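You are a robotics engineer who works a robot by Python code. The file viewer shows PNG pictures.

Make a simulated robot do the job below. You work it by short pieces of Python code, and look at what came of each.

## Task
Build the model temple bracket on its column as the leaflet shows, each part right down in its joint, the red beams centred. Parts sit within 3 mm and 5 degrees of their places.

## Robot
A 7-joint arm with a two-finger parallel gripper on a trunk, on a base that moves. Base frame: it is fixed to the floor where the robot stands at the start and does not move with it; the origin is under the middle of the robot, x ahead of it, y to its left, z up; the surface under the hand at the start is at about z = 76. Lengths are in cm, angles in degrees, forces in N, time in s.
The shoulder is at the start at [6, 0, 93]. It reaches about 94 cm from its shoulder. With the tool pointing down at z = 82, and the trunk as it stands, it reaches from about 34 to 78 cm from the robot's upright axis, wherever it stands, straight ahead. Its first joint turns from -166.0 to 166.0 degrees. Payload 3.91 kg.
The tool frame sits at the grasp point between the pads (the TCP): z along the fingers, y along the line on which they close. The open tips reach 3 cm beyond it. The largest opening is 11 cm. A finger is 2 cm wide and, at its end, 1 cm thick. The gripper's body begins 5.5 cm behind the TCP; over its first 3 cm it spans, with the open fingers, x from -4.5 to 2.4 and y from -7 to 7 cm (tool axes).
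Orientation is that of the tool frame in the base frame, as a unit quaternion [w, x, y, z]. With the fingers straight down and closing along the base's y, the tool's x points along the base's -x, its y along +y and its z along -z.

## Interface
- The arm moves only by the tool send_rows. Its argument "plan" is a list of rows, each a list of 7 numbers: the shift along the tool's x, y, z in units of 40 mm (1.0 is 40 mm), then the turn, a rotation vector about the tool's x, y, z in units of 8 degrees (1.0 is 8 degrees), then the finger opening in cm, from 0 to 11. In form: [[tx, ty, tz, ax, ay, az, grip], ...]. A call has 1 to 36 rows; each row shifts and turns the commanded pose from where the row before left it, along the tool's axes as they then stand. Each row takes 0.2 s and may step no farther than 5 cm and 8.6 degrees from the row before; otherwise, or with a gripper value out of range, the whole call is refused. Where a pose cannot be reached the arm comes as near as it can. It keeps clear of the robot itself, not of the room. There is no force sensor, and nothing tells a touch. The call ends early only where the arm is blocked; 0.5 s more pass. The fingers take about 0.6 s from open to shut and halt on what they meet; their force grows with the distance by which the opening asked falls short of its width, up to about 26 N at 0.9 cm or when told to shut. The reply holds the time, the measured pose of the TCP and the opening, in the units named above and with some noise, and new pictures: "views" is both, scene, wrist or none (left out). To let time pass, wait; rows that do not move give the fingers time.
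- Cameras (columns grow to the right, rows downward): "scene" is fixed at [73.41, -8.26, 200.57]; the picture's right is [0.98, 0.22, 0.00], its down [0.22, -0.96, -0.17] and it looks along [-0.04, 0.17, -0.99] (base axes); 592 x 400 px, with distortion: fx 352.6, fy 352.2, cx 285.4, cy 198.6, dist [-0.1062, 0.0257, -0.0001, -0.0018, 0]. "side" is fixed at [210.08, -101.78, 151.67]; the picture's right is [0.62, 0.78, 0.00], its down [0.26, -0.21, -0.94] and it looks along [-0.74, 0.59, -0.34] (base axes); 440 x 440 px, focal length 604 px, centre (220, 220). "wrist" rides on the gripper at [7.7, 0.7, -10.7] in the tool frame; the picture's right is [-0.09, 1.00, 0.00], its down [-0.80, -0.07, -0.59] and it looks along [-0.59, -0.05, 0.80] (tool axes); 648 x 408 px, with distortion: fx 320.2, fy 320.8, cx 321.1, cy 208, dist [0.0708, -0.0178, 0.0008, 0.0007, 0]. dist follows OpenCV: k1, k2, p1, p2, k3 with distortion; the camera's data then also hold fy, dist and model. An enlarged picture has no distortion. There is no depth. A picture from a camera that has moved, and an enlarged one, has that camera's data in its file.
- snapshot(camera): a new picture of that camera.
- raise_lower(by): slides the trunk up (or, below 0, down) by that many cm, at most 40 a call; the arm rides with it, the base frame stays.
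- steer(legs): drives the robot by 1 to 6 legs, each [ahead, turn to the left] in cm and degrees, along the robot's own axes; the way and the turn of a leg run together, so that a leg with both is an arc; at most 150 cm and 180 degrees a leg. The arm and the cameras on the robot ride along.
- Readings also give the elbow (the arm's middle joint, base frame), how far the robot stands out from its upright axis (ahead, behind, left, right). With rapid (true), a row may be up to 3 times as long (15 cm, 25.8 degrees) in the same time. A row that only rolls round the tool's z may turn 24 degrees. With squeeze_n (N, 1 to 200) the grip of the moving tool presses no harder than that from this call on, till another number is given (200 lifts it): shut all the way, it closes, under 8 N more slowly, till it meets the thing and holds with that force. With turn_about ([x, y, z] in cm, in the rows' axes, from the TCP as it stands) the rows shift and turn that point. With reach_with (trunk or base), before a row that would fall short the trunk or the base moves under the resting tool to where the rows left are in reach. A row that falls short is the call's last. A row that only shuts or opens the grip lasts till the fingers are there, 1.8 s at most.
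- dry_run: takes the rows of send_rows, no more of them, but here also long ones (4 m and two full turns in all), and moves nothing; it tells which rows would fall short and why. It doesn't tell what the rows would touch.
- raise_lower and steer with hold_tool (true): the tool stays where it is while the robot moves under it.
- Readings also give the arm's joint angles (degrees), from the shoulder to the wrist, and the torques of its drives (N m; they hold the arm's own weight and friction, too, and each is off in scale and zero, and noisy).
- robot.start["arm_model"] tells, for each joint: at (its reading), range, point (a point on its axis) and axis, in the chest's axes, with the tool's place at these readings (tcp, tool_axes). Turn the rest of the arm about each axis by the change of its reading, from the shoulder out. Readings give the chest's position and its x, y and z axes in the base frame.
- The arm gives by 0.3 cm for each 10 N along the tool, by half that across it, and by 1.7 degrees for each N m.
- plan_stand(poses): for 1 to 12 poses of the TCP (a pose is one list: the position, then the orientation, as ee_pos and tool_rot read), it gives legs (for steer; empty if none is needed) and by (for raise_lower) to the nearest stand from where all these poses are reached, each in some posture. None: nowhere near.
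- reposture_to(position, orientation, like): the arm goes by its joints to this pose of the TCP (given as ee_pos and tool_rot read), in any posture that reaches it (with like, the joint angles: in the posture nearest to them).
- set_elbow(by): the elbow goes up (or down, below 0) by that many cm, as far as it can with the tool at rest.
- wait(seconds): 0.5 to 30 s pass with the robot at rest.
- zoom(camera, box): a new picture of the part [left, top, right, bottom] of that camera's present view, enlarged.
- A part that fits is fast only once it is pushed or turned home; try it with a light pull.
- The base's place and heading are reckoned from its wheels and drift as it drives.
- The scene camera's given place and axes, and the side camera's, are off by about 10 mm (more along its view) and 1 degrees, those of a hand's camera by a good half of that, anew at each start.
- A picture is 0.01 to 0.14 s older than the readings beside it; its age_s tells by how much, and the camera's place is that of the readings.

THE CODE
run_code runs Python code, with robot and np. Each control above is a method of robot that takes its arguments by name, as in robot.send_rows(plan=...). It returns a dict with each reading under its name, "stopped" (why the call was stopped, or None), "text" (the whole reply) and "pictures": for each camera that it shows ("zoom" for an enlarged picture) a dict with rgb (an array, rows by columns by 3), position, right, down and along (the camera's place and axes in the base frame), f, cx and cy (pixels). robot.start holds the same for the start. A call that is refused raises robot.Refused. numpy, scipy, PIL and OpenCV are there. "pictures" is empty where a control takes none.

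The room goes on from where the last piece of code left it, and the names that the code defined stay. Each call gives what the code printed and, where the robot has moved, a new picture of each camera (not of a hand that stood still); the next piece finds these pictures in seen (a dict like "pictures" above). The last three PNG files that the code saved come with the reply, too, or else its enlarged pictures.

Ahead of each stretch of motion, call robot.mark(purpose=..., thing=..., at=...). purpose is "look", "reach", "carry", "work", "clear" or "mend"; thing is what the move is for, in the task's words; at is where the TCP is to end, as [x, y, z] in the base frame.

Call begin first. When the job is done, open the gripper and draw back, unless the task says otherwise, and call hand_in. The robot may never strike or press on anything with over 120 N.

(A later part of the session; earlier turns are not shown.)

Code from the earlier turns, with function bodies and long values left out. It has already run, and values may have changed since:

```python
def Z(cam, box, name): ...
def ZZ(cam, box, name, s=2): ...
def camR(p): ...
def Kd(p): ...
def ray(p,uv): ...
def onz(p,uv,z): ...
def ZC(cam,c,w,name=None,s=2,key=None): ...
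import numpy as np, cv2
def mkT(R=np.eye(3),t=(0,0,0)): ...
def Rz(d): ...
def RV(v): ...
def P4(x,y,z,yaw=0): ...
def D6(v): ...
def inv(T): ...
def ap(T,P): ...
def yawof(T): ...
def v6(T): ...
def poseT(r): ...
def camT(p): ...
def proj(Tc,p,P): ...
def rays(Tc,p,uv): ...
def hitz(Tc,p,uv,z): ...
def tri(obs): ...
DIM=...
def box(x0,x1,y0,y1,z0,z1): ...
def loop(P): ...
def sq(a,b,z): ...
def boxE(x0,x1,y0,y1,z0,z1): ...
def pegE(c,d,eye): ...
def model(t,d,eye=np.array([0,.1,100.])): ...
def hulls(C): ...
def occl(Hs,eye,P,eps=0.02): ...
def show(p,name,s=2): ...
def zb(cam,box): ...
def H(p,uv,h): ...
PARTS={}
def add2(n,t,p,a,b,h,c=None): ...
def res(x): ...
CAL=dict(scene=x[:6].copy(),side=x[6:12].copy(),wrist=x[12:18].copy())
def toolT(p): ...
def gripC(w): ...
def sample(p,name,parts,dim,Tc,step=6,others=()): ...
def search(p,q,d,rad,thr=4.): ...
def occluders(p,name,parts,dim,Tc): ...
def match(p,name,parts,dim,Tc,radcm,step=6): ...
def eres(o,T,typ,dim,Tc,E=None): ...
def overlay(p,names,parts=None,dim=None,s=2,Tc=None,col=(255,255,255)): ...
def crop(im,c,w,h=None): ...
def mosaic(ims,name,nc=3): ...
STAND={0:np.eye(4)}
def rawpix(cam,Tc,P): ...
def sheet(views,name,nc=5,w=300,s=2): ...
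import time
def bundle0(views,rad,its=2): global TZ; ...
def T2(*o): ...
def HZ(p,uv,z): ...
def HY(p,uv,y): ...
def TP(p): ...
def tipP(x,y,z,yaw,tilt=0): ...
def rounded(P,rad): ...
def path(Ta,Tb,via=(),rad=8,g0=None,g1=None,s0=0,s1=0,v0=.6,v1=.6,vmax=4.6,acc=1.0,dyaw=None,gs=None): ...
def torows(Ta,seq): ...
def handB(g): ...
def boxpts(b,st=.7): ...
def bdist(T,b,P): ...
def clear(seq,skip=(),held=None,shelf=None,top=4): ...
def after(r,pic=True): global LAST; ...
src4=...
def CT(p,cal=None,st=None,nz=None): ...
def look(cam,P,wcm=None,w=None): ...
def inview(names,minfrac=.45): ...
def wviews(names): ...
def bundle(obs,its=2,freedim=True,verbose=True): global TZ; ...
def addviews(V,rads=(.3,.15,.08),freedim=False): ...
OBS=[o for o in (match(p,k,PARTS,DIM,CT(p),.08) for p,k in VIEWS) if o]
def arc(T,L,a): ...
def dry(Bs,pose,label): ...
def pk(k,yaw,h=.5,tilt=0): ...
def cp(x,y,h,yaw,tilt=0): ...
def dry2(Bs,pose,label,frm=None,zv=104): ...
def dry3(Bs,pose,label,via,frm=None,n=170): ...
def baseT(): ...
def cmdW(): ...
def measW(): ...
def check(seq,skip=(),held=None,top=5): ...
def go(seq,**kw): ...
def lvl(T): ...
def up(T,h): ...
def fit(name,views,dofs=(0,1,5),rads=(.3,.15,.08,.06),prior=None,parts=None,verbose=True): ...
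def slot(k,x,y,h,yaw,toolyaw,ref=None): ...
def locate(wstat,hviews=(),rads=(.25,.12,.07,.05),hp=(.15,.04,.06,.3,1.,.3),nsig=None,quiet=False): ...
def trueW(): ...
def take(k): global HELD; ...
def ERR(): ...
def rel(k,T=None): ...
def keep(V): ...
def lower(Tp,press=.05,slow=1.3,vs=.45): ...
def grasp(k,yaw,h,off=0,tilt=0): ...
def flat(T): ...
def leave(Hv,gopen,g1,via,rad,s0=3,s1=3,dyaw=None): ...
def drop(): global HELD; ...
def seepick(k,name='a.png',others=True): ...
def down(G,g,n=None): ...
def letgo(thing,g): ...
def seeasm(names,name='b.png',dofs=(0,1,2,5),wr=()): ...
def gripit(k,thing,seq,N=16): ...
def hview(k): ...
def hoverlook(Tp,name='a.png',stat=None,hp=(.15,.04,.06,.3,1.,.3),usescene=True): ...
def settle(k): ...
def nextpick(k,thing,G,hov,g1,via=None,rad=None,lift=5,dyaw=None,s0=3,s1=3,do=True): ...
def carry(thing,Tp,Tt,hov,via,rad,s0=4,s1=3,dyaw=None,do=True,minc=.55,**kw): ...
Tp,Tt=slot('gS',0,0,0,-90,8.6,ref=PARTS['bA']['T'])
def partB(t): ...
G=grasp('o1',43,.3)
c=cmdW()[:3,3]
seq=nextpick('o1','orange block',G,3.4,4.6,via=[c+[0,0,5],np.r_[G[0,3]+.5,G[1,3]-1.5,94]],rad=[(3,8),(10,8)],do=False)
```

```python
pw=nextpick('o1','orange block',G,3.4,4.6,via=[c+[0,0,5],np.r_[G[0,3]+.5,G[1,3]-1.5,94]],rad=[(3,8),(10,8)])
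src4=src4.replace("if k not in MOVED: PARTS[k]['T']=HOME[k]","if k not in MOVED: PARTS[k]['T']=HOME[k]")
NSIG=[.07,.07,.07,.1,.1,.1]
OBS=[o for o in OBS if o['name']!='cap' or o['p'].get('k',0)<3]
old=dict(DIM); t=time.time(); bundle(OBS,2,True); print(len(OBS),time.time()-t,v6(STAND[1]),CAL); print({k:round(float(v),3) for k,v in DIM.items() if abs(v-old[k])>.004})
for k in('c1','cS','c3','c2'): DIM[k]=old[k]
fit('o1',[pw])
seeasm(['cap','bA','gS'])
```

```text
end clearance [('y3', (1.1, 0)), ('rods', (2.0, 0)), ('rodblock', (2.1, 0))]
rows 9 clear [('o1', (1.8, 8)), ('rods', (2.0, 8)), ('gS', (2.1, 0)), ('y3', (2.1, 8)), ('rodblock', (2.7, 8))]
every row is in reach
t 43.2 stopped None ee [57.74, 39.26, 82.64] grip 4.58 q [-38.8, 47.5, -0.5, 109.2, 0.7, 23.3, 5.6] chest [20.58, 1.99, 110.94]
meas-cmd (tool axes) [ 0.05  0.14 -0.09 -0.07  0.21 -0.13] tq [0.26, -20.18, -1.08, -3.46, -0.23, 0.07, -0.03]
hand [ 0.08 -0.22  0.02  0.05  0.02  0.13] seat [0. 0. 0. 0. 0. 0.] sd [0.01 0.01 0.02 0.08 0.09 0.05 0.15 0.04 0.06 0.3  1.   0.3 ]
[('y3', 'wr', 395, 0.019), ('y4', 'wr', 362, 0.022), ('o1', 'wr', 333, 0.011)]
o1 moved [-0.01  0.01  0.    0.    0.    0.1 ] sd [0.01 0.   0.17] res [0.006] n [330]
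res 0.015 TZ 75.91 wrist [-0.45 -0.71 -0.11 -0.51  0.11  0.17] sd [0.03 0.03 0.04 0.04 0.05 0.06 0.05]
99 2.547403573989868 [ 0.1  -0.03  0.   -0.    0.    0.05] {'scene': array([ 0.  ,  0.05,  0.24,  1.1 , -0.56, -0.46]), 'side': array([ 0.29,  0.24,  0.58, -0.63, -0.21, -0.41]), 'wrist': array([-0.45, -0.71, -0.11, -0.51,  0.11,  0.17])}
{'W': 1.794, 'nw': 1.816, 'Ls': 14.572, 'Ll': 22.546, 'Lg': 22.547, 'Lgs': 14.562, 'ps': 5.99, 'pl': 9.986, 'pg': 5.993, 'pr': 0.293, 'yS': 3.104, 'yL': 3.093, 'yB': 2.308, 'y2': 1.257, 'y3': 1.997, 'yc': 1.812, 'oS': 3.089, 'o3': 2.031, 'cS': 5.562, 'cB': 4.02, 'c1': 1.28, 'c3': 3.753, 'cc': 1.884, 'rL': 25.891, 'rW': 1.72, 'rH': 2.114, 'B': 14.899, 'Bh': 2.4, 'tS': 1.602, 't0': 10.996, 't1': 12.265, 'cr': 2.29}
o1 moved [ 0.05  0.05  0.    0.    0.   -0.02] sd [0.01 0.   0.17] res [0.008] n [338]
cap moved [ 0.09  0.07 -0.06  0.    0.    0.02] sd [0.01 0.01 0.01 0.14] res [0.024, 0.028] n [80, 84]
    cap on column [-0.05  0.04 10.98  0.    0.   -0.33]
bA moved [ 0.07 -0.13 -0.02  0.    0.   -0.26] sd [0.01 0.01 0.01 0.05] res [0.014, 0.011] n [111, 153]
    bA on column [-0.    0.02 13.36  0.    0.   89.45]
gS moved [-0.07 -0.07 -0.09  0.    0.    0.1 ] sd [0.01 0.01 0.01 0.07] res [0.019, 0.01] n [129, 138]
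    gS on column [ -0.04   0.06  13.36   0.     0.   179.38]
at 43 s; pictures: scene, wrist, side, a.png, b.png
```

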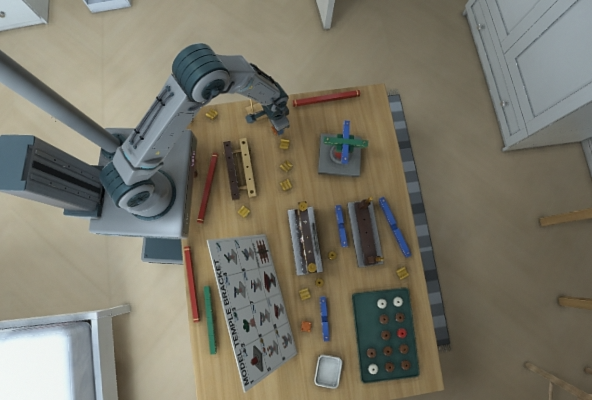

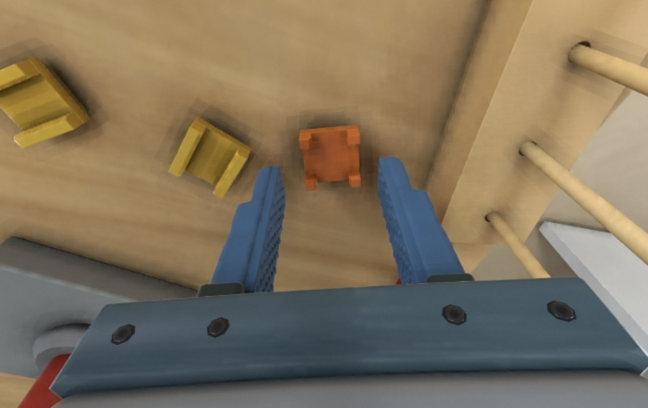

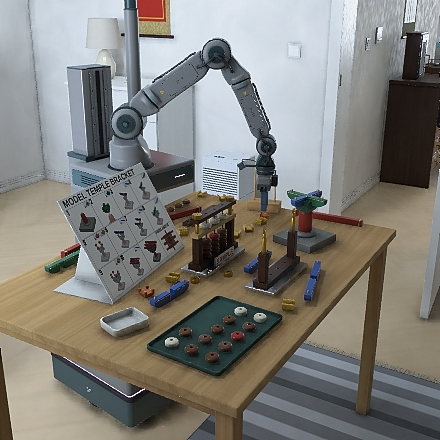

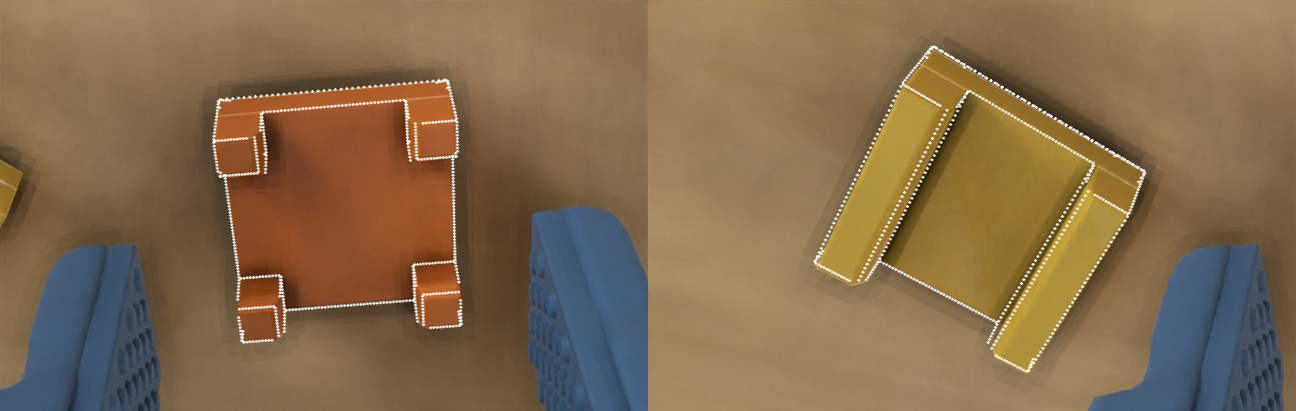

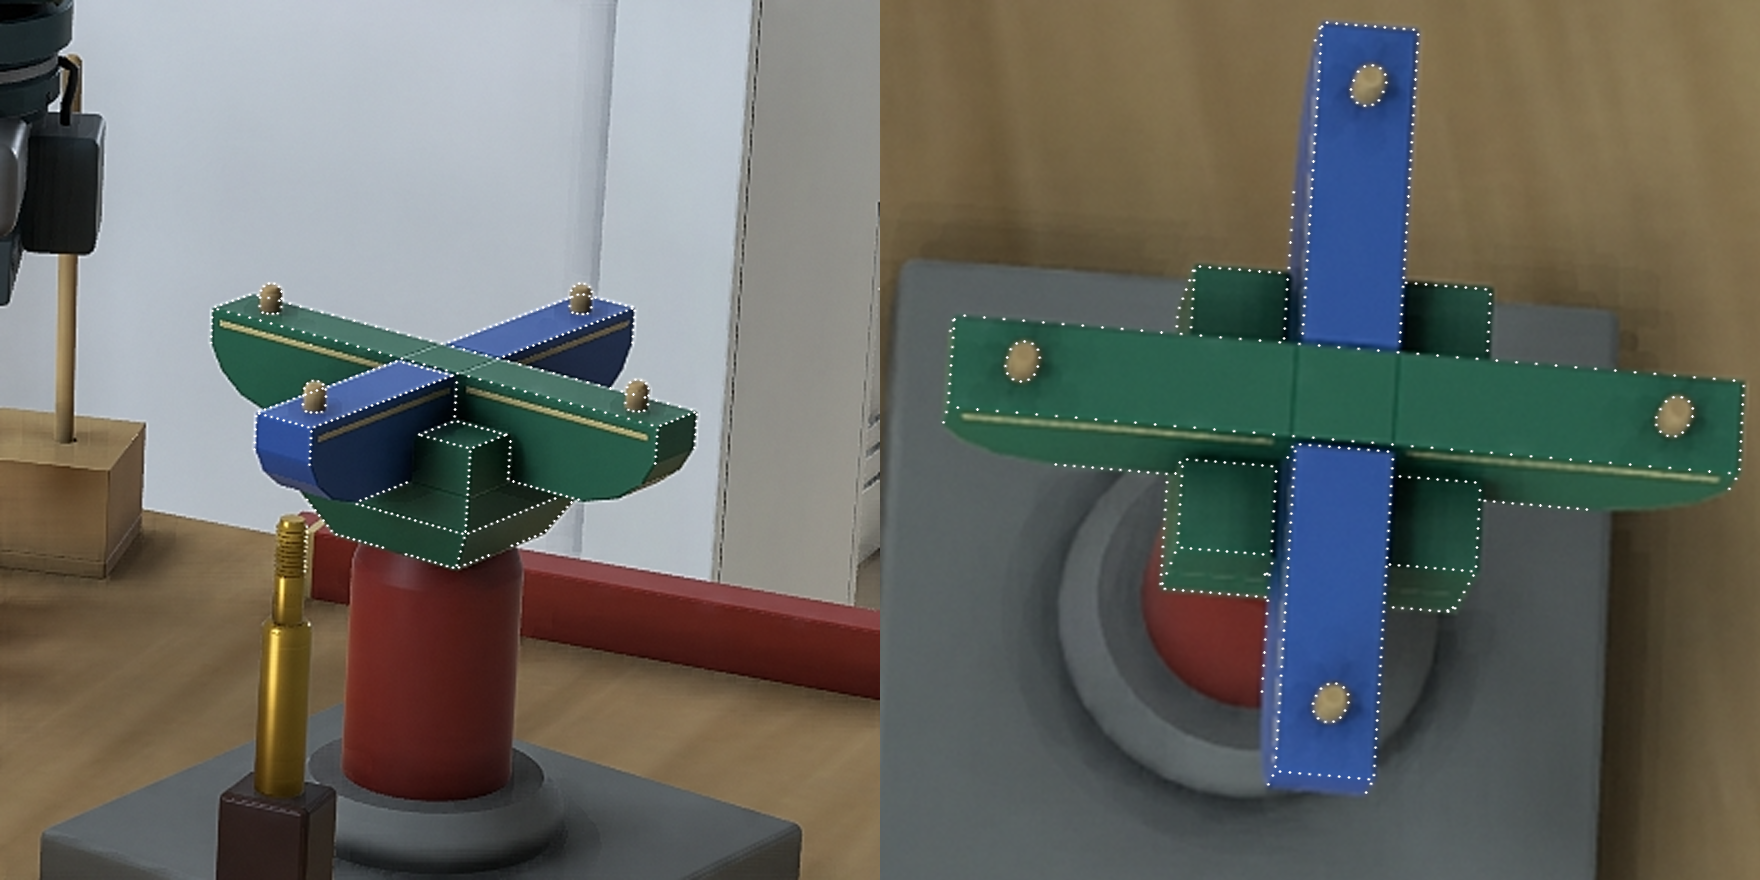

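```python
def armframe(k,deg):
    """frame of arm k, turned so that its x lies along the column's x (deg=0) or y (deg=90)"""
    T=PARTS[k]['T']; e=(yawof(T)-yawof(PARTS['col']['T'])-deg); return T@P4(0,0,0,-180*np.round(e/180))
G=grasp('o1',43,.3); pw=gripit('o1','orange block',down(G,4.4),N=14)
Tp,Tt=slot('o1',-DIM['pg'],0,DIM['H'],0,8.6,ref=armframe('gS',0)); c=cmdW()[:3,3]
out=carry('orange block',Tp,Tt,1.5,[np.r_[c[:2]+[.6,-.8],100],np.r_[Tt[:2,3],100]],[(13,8),(8,3)],s0=8)
```

```text
t 45.4 stopped None ee [57.89, 39.49, 79.31] grip 3.05 q [-38.9, 52.2, -0.4, 107.3, 0.6, 20.6, 5.7] chest [20.58, 1.97, 110.93]
meas-cmd (tool axes) [ 0.09  0.21 -0.09 -0.1   0.47  0.  ] tq [-0.38, -20.72, -1.06, -2.73, -0.18, -0.06, 0.0]
hand [-0.07 -0.1  -0.03  0.02 -0.   -0.03] seat [0. 0. 0. 0. 0. 0.] sd [0.02 0.02 0.04 0.1  0.1  0.09 0.15 0.04 0.06 0.3  1.   0.3 ]
[('y3', 'wr', 383, 0.007)]
o1 moved [-0.02  0.06  0.    0.    0.    0.19] sd [0.   0.01 0.17] res [0.007] n [304]
in hand [-0.12 -0.01 -3.39 -0.   -0.25  0.18]
rows 12 clear [('gS/held', (0.7, 11)), ('gS', (1.1, 11)), ('rods', (2.0, 0)), ('y3/held', (2.8, 0)), ('cap/held', (3.2, 11))]
every row is in reach
t 48.3 stopped None ee [76.63, 34.07, 96.76] grip 3.05 q [-27.8, 44.2, -10.6, 84.2, 9.2, 52.5, 17.3] chest [20.58, 1.97, 110.94]
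meas-cmd (tool axes) [ 0.19  0.12 -0.15 -0.06 -0.01 -0.26] tq [0.22, -21.74, -2.51, -5.93, -0.13, 0.02, -0.04]
hand [-0.03 -0.04  0.1   0.07 -0.01  0.04] seat [-0.05  0.01  0.08 -0.05 -0.09 -0.16] sd [0.01 0.01 0.01 0.01 0.03 0.02 0.01 0.01 0.01 0.25 0.37 0.18]
[('bA', 'wr', 48, 0.026), ('gS', 'wr', 41, 0.01), ('r2', 'wr', 86, 0.006), ('col', 'wr', 117, 0.009), ('bB', 'wr', 261, 0.006), ('bL', 'wr', 83, 0.01), ('o1', 'wr', 279, 0.008), ('o1', 'si', 45, 0.018)]
o1 vs slot [-0.11  0.09  1.48  0.04 -0.11  0.38]  on column [-6.14  0.21 17.4 ]
at 48 s; pictures: scene, wrist, side, a.png
```

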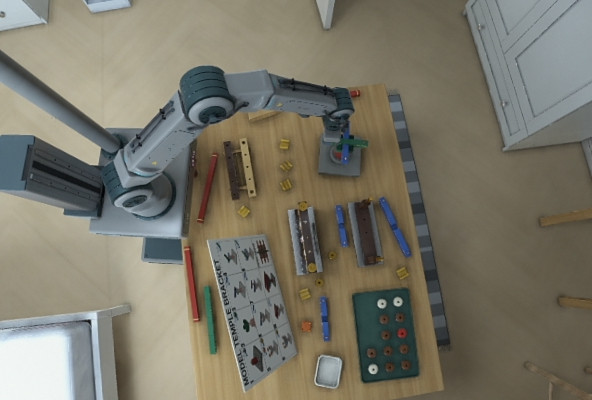

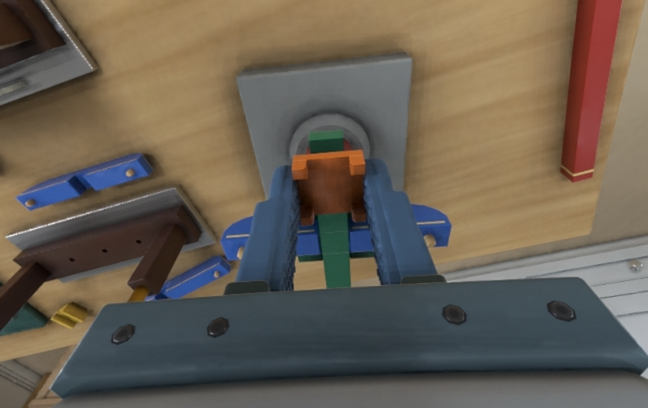

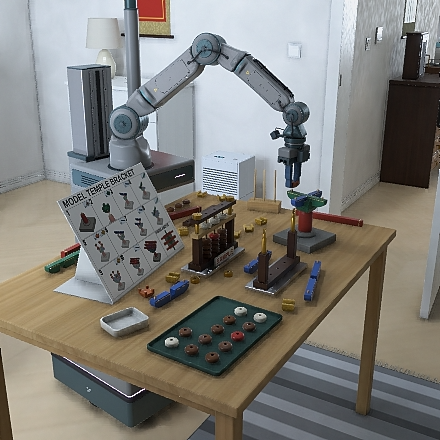

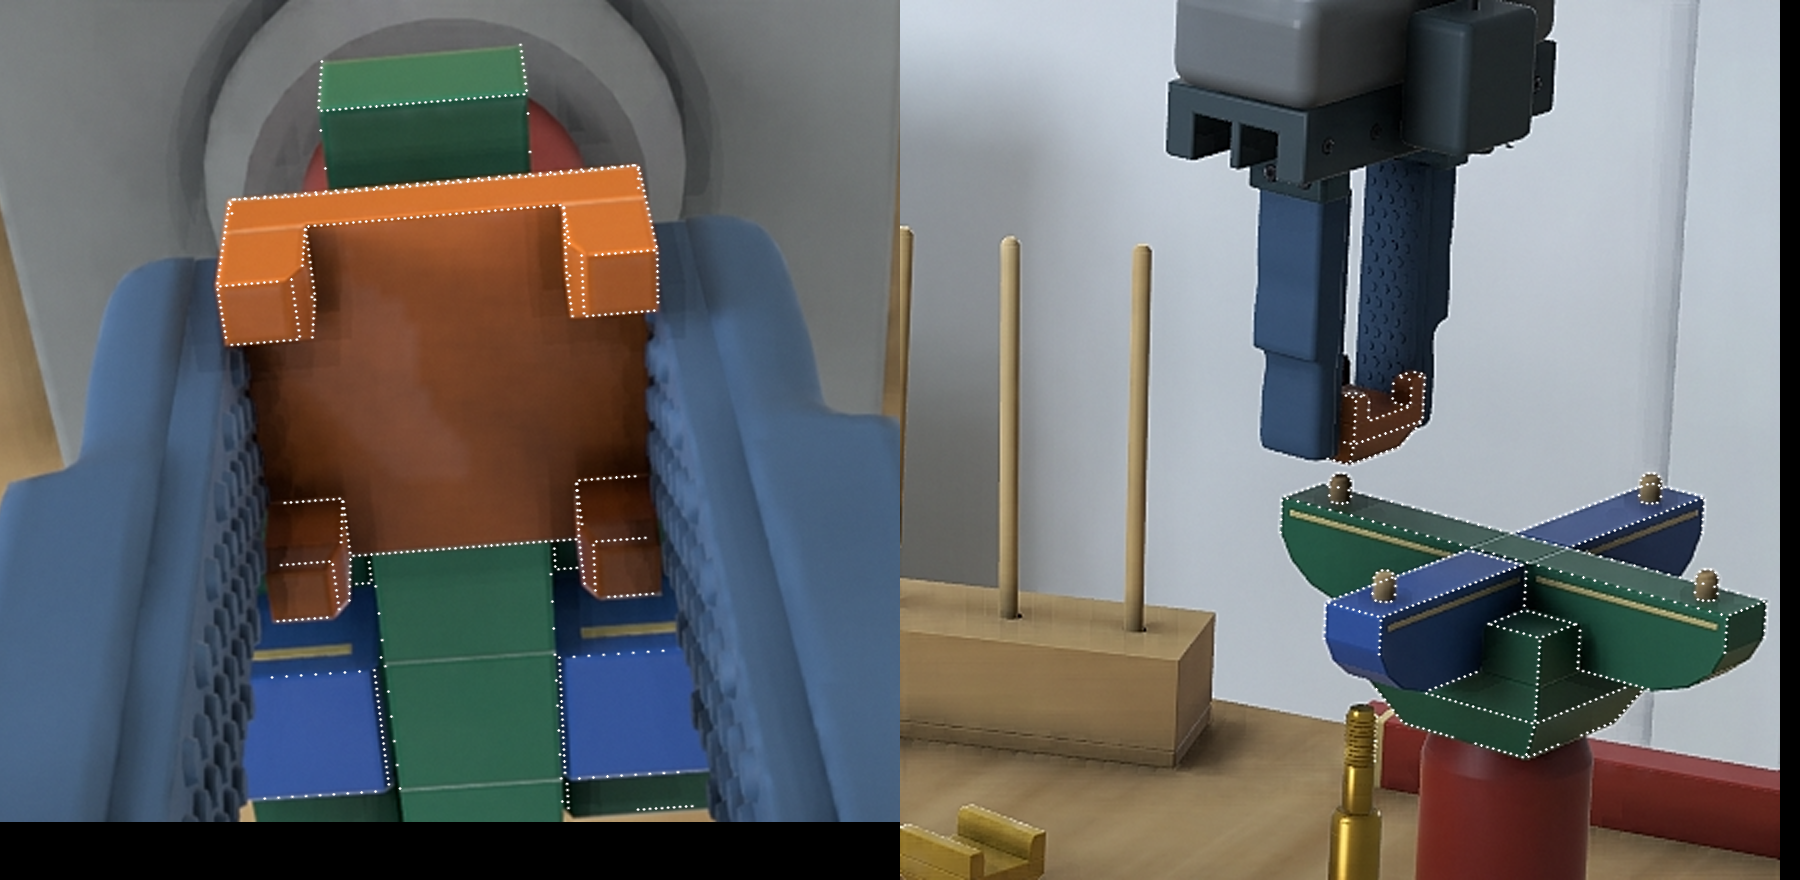

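```python
DIM['W']=1.75
seq=lower(Tp,press=-.04,slow=1.,vs=.3)
robot.mark(purpose='carry',thing='orange block',at=seq[-1][0][:3,3].tolist()); go(seq)
pw,ps,pS=hoverlook(Tp)
```

```text
t 49.7 stopped None ee [76.53, 34.07, 95.42] grip 3.05 q [-27.6, 45.4, -10.4, 84.4, 9.5, 51.1, 17.5] chest [20.59, 1.97, 110.94]
meas-cmd (tool axes) [ 0.2   0.08 -0.08 -0.1  -0.17 -0.07] tq [-0.23, -22.63, -2.22, -5.19, -0.13, -0.08, 0.03]
hand [-0.03  0.02 -0.01  0.07  0.03 -0.03] seat [ 0.01  0.   -0.01  0.02  0.07 -0.05] sd [0.01 0.01 0.01 0.02 0.02 0.02 0.01 0.01 0.01 0.25 0.37 0.19]
[('bA', 'wr', 52, 0.026), ('gS', 'wr', 37, 0.023), ('r2', 'wr', 87, 0.007), ('col', 'wr', 110, 0.009), ('bB', 'wr', 252, 0.022), ('bL', 'wr', 61, 0.009), ('o1', 'wr', 283, 0.008), ('o1', 'si', 47, 0.023)]
o1 vs slot [-0.01  0.02  0.09  0.02 -0.05 -0.08]  on column [-6.04  0.14 16.01]
at 50 s; pictures: scene, wrist, side, a.png
```

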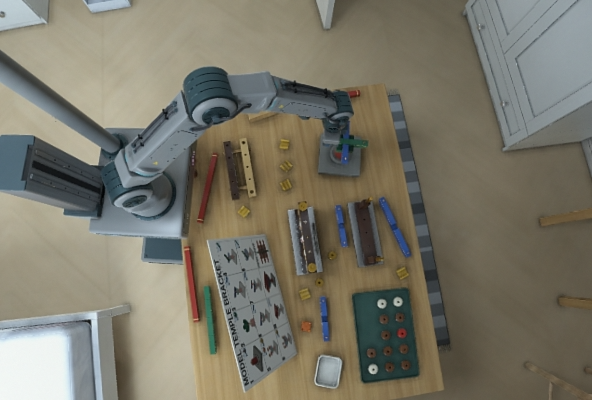

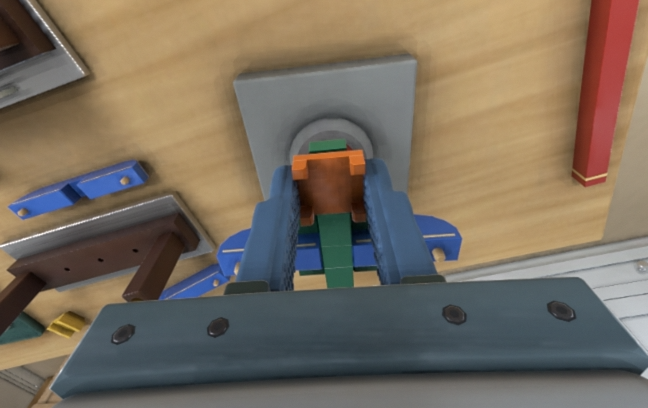

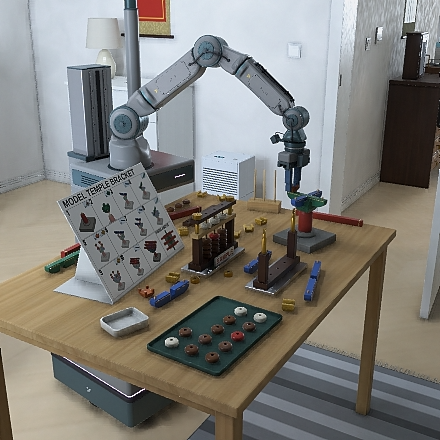

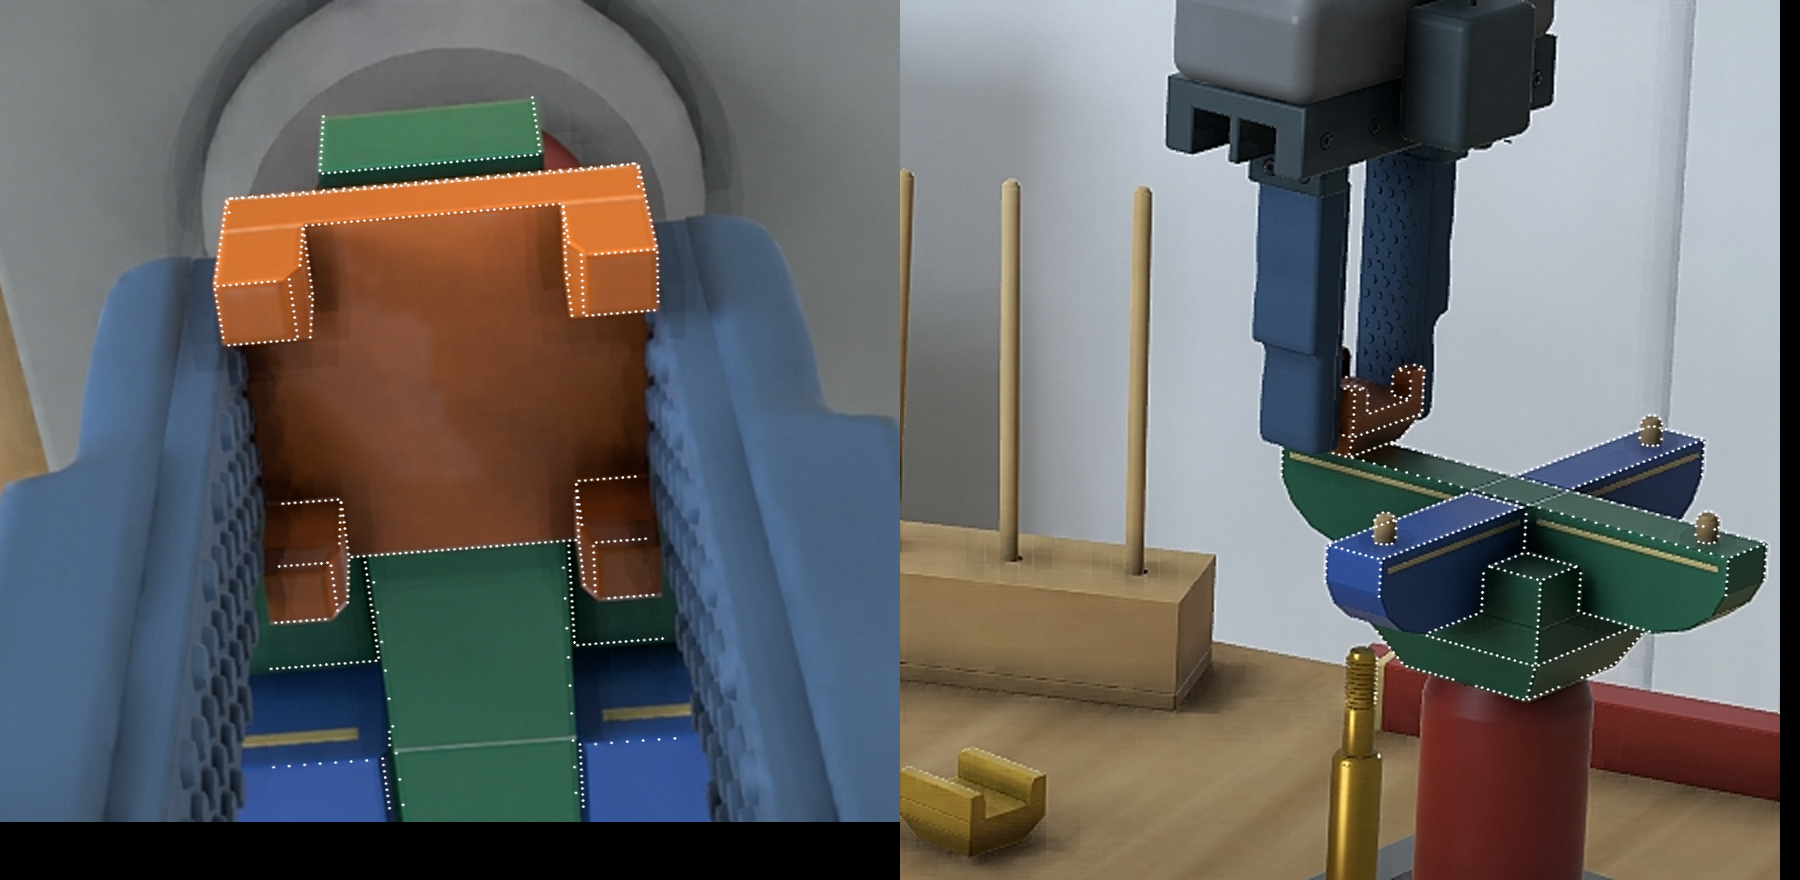

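```python
letgo('orange block',4.4); PARTS['o1']['T']=up(PARTS['o1']['T'],-.08); settle('o1')
G=grasp('o2',5,.3); c=cmdW()[:3,3]
seq=nextpick('o2','second orange block',G,3.4,4.6,via=[c+[0,0,6.5],np.r_[G[0,3]+1,G[1,3],101.5]],rad=[(4,8),(12,13)],do=False)
```

```text
t 50.2 stopped None ee [76.56, 34.09, 95.42] grip 4.45 q [-27.5, 45.7, -10.3, 83.8, 9.6, 51.9, 17.5] chest [20.57, 1.97, 110.94]
meas-cmd (tool axes) [ 0.19  0.13 -0.06 -0.06  0.4  -0.04] tq [-0.19, -22.29, -2.37, -5.72, -0.13, 0.0, 0.0]
end clearance [('leaflet', (1.6, 0)), ('bC', (3.6, 0)), ('gusset', (3.9, 0))]
rows 19 clear [('o2', (1.8, 18)), ('leaflet', (3.2, 18)), ('gusset', (3.9, 18)), ('o1', (4.0, 0)), ('bC', (4.0, 18))]
every row is in reach
at 50 s; pictures: scene, wrist, side
```

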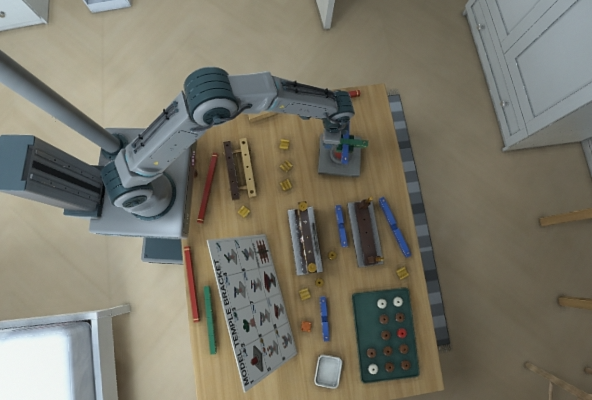

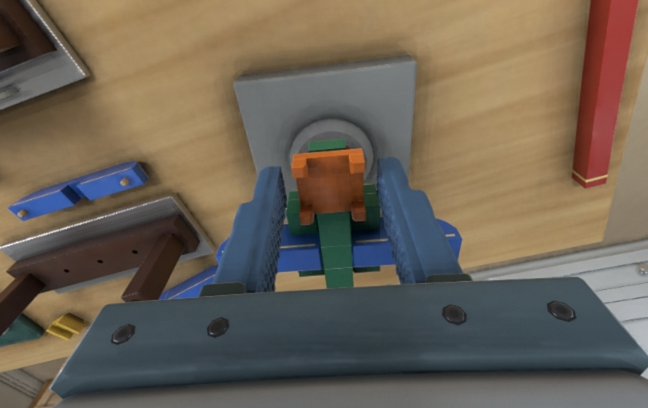

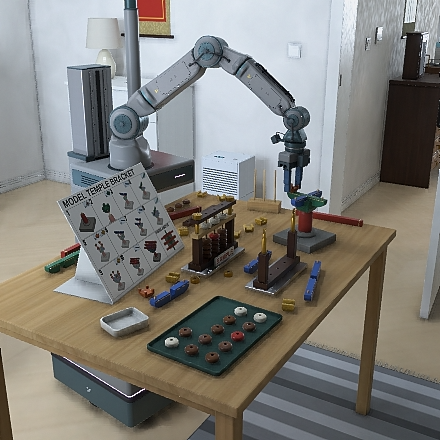

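```python
pw=nextpick('o2','second orange block',G,3.4,4.6,via=[c+[0,0,6.5],np.r_[G[0,3]+1,G[1,3],101.5]],rad=[(4,8),(12,13)])
seeasm(['bA','gS','o1'])
```

```text
end clearance [('leaflet', (1.6, 0)), ('bC', (3.6, 0)), ('gusset', (3.9, 0))]
rows 19 clear [('o2', (1.8, 18)), ('leaflet', (3.2, 18)), ('gusset', (3.9, 18)), ('o1', (4.0, 0)), ('bC', (4.0, 18))]
every row is in reach
t 54.8 stopped None ee [83.69, -26.73, 82.67] grip 4.54 q [31.6, 65.3, -12.3, 67.5, 15.0, 48.7, -41.4] chest [20.59, 1.93, 110.95]
meas-cmd (tool axes) [ 0.03  0.16 -0.04 -0.18  0.17 -0.04] tq [-0.16, -25.68, -2.99, -4.84, -0.13, -0.11, -0.03]
hand [ 0.02 -0.03 -0.07  0.04 -0.18 -0.04] seat [0. 0. 0. 0. 0. 0.] sd [0.01 0.01 0.01 0.07 0.08 0.05 0.15 0.04 0.06 0.3  1.   0.3 ]
[('y7', 'wr', 440, 0.008), ('bC', 'wr', 214, 0.015), ('o2', 'wr', 328, 0.007)]
o2 moved [ 0.01 -0.    0.    0.    0.   -0.13] sd [0.01 0.   0.16] res [0.006] n [328]
bA moved [ 0. -0. -0.  0.  0.  0.] sd [0.01 0.01 0.01 0.06] res [0.011, 0.02] n [116, 154]
    bA on column [-0.    0.02 13.36  0.    0.   89.45]
gS moved [-0.01  0.01  0.01  0.    0.    0.06] sd [0.01 0.01 0.01 0.08] res [0.011, 0.019] n [100, 100]
    gS on column [ -0.03   0.05  13.37   0.     0.   179.44]
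o1 moved [-0.01 -0.01  0.03  0.    0.   -0.25] sd [0.01 0.01 0.01 0.23] res [0.018, 0.015] n [100, 82]
    o1 on column [-6.05  0.13 15.96  0.    0.   -0.95]
at 55 s; pictures: scene, wrist, side, a.png, b.png
```

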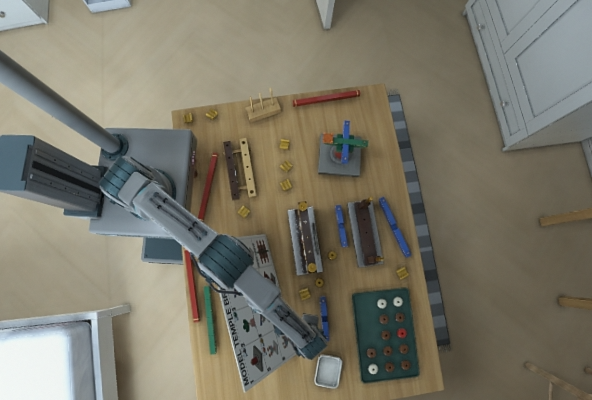

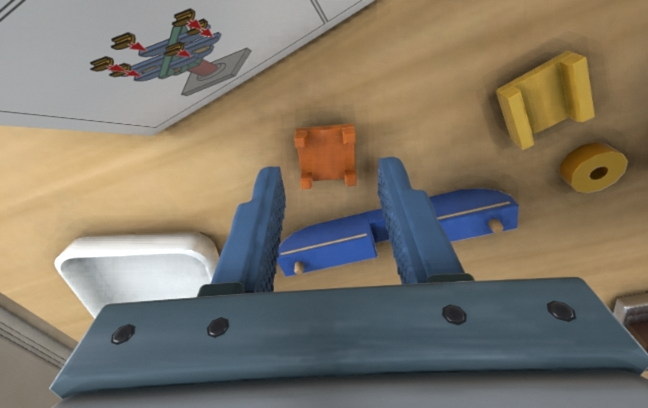

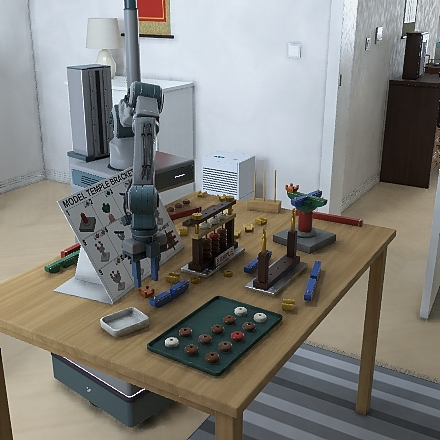

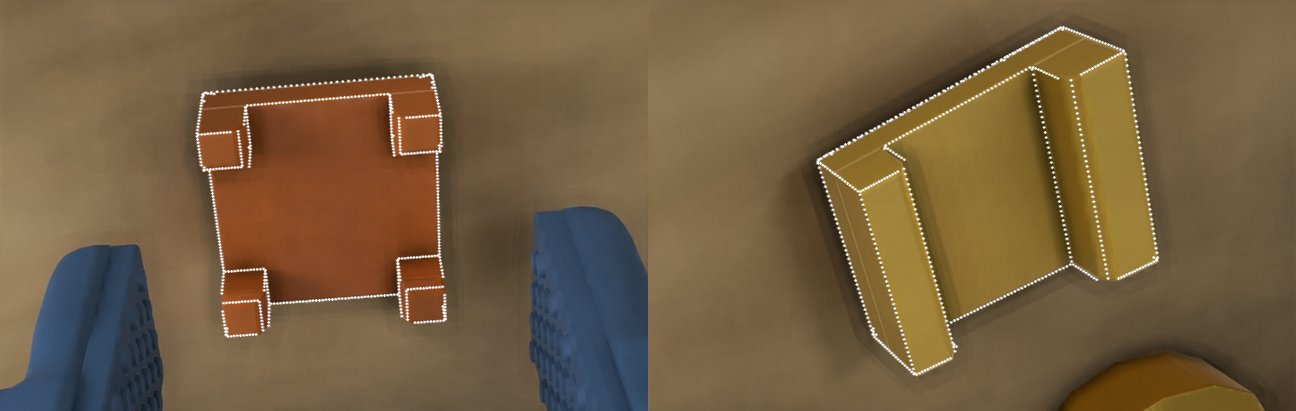

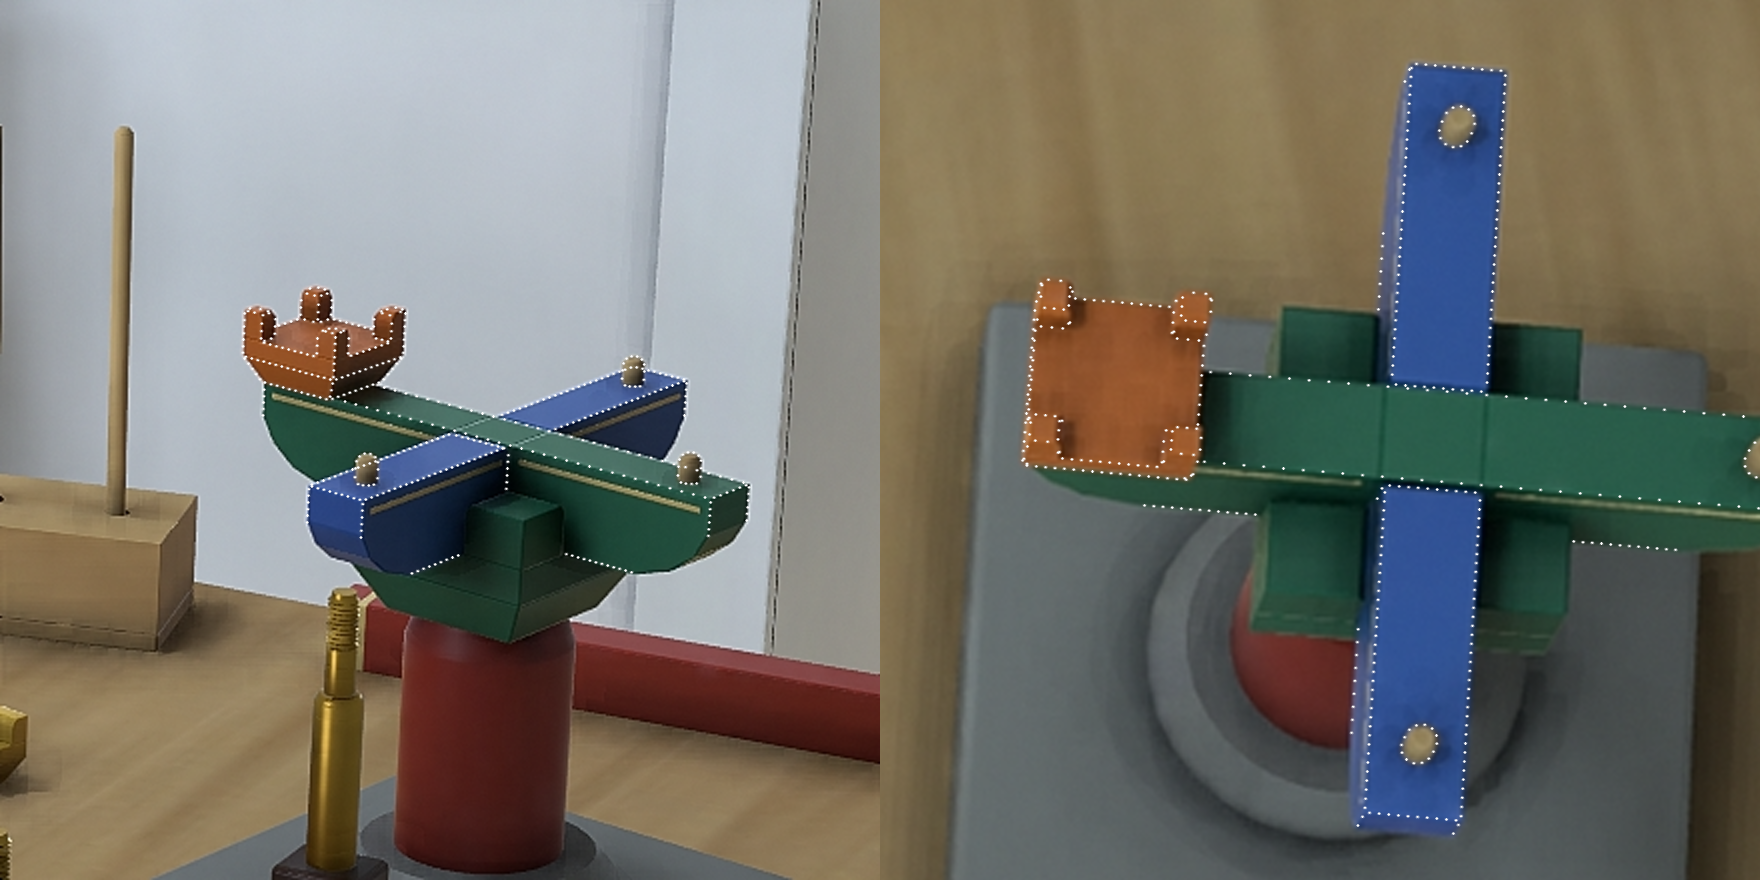

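```python
G=grasp('o2',5,.3); pw=gripit('o2','second orange block',down(G,4.4),N=14)
Tp,Tt=slot('o2',DIM['pg'],0,DIM['H']+.01,0,8.6,ref=armframe('gS',0)); c=cmdW()[:3,3]
out=carry('second orange block',Tp,Tt,1.5,[np.r_[c[:2]+[1,0],101.5],np.r_[Tt[:2,3]-[.5,0],101]],[(14,12),(12,4)],s0=8)
```

```text
t 56.9 stopped None ee [83.71, -26.66, 79.22] grip 3.06 q [32.1, 69.1, -11.8, 65.6, 15.3, 46.6, -41.0] chest [20.59, 1.94, 110.94]
meas-cmd (tool axes) [ 0.09  0.02  0.01 -0.18  0.1   0.24] tq [-0.66, -25.38, -3.25, -5.26, -0.22, 0.06, 0.02]
hand [ 0.02  0.15 -0.11 -0.05  0.01  0.  ] seat [0. 0. 0. 0. 0. 0.] sd [0.02 0.03 0.04 0.09 0.1  0.09 0.15 0.04 0.06 0.3  1.   0.3 ]
[('y7', 'wr', 385, 0.009)]
o2 moved [-0.07  0.03  0.    0.    0.   -0.3 ] sd [0.   0.01 0.17] res [0.007] n [305]
in hand [ 0.01 -0.01 -3.3  -0.1  -0.12  0.02]
rows 22 clear [('gS/held', (0.7, 21)), ('gS', (1.0, 21)), ('leaflet', (2.2, 0)), ('cap/held', (3.2, 21)), ('leaflet/held', (3.4, 0))]
every row is in reach
t 61.8 stopped None ee [88.36, 35.66, 96.66] grip 3.06 q [-21.5, 63.6, -12.3, 45.3, 11.8, 72.0, 14.9] chest [20.59, 1.96, 110.96]
meas-cmd (tool axes) [ 0.15  0.13 -0.09 -0.14  0.21 -0.1 ] tq [0.18, -26.99, -2.42, -6.06, -0.1, -0.11, -0.04]
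hand [-0.08 -0.05  0.02 -0.    0.02 -0.05] seat [-0.05 -0.    0.07 -0.06  0.21  0.09] sd [0.01 0.01 0.01 0.02 0.02 0.01 0.01 0.01 0.01 0.24 0.32 0.17]
[('bA', 'wr', 162, 0.024), ('gS', 'wr', 36, 0.025), ('col', 'wr', 52, 0.005), ('bB', 'wr', 179, 0.022), ('bL', 'wr', 253, 0.034), ('y8', 'wr', 279, 0.008), ('o2', 'wr', 287, 0.01), ('o2', 'si', 48, 0.023), ('o2', 'sc', 29, 0.01)]
o2 vs slot [-0.04  0.09  1.49  0.2   0.44  0.06]  on column [ 5.92  0.08 17.43]
at 62 s; pictures: scene, wrist, side, a.png
```

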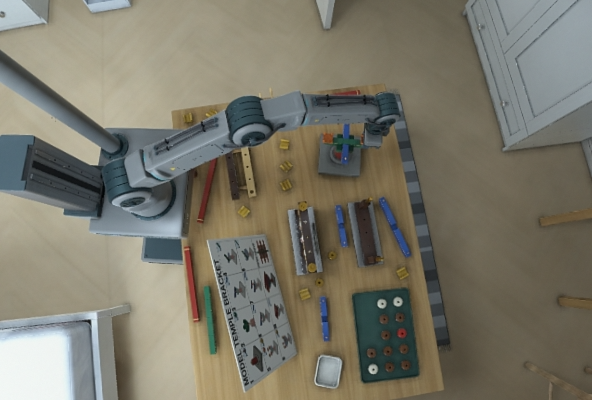

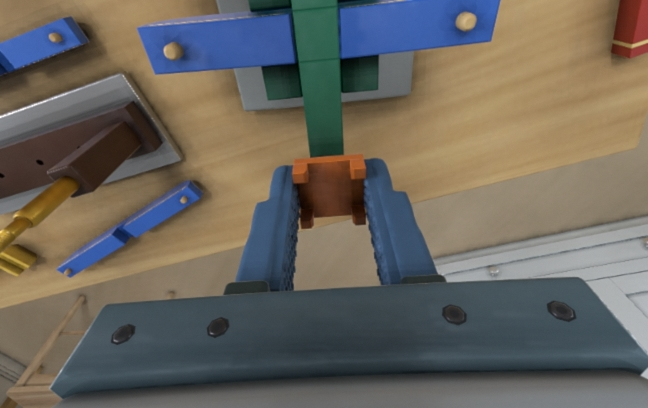

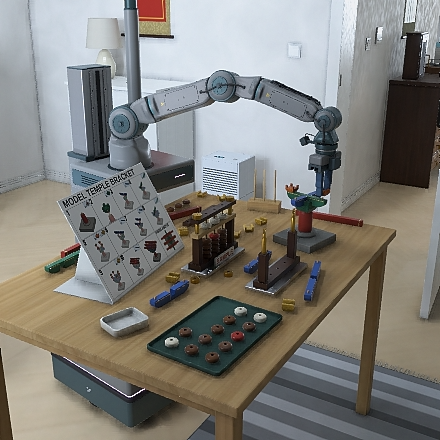

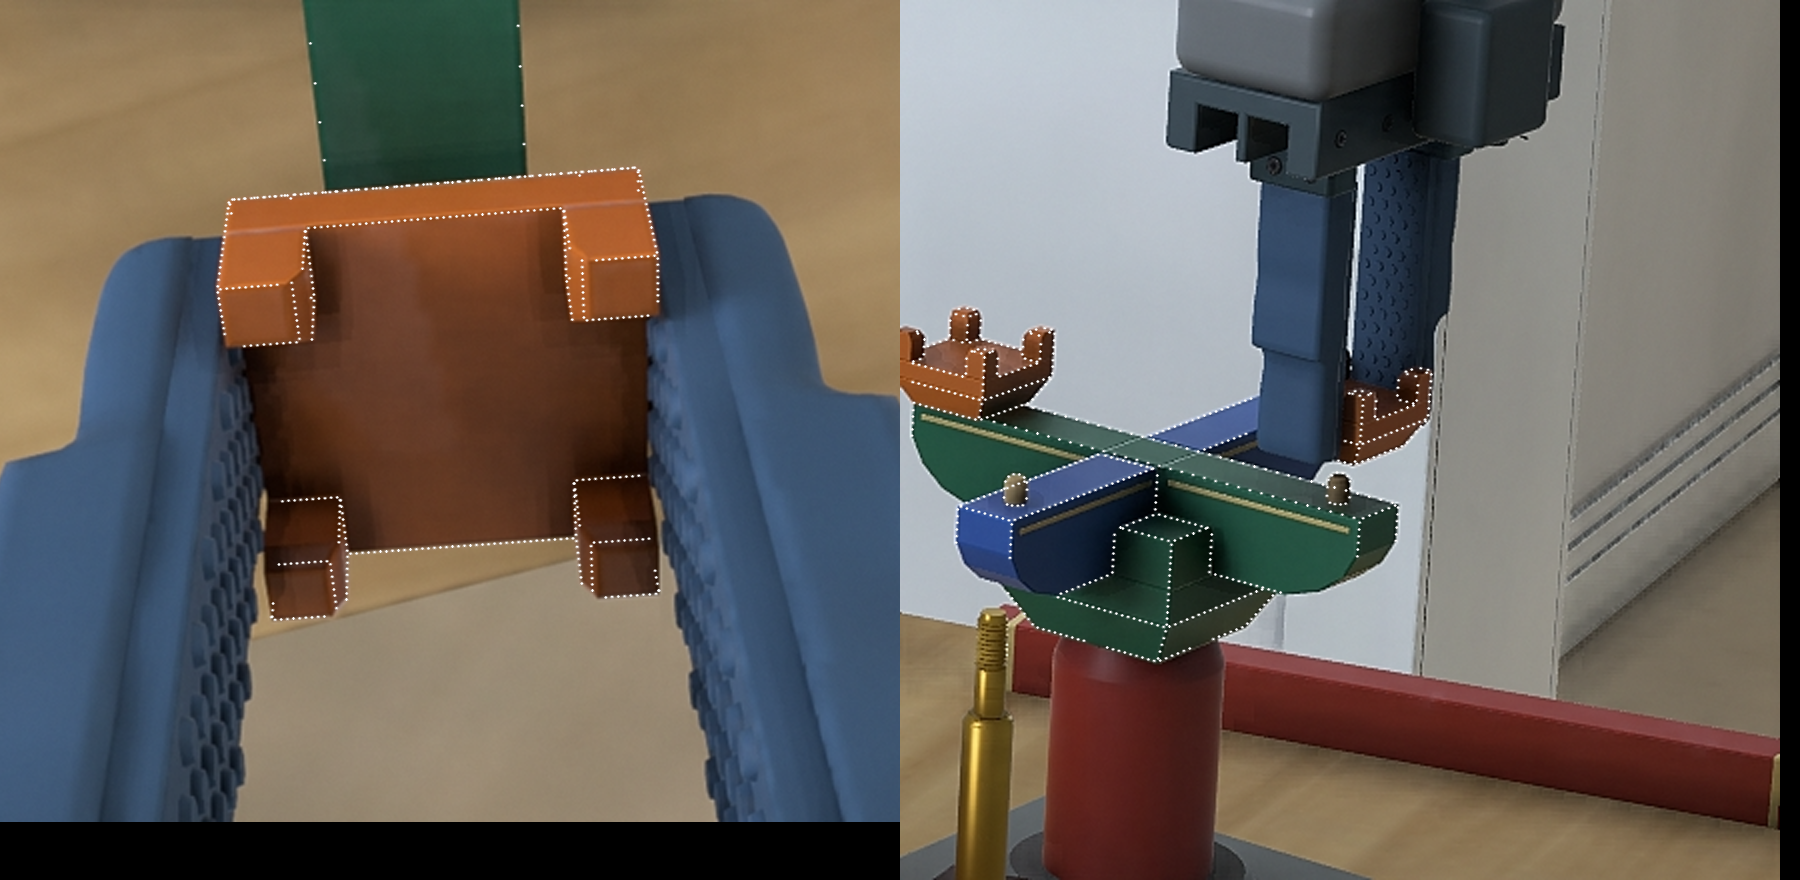

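```python
def setdown(thing,Tp,press=-.04,slow=1.,vs=.3,**kw):
    seq=lower(Tp,press=press,slow=slow,vs=vs)
    robot.mark(purpose='carry',thing=thing,at=seq[-1][0][:3,3].tolist()); go(seq)
    return hoverlook(Tp,**kw)
out=setdown('second orange block',Tp,-.02)
```

```text
t 63.0 stopped None ee [88.31, 35.7, 95.16] grip 3.06 q [-21.8, 64.3, -12.5, 46.5, 11.5, 69.8, 15.0] chest [20.59, 1.97, 110.96]
meas-cmd (tool axes) [ 0.15  0.16 -0.04  0.15  0.11 -0.14] tq [0.02, -26.13, -2.23, -6.31, -0.09, 0.0, 0.0]
hand [-0.05 -0.03 -0.06 -0.03  0.05 -0.08] seat [ 0.01  0.   -0.01 -0.04 -0.03  0.02] sd [0.01 0.01 0.01 0.03 0.03 0.02 0.01 0.01 0.01 0.24 0.34 0.17]
[('bA', 'wr', 187, 0.027), ('bB', 'wr', 141, 0.02), ('bL', 'wr', 235, 0.034), ('y8', 'wr', 243, 0.007), ('o2', 'wr', 294, 0.008), ('o2', 'si', 45, 0.024), ('o2', 'sc', 23, 0.011)]
o2 vs slot [-0.03  0.04  0.06 -0.23 -0.1   0.06]  on column [ 5.93  0.03 16.  ]
at 63 s; pictures: scene, wrist, side, a.png
```

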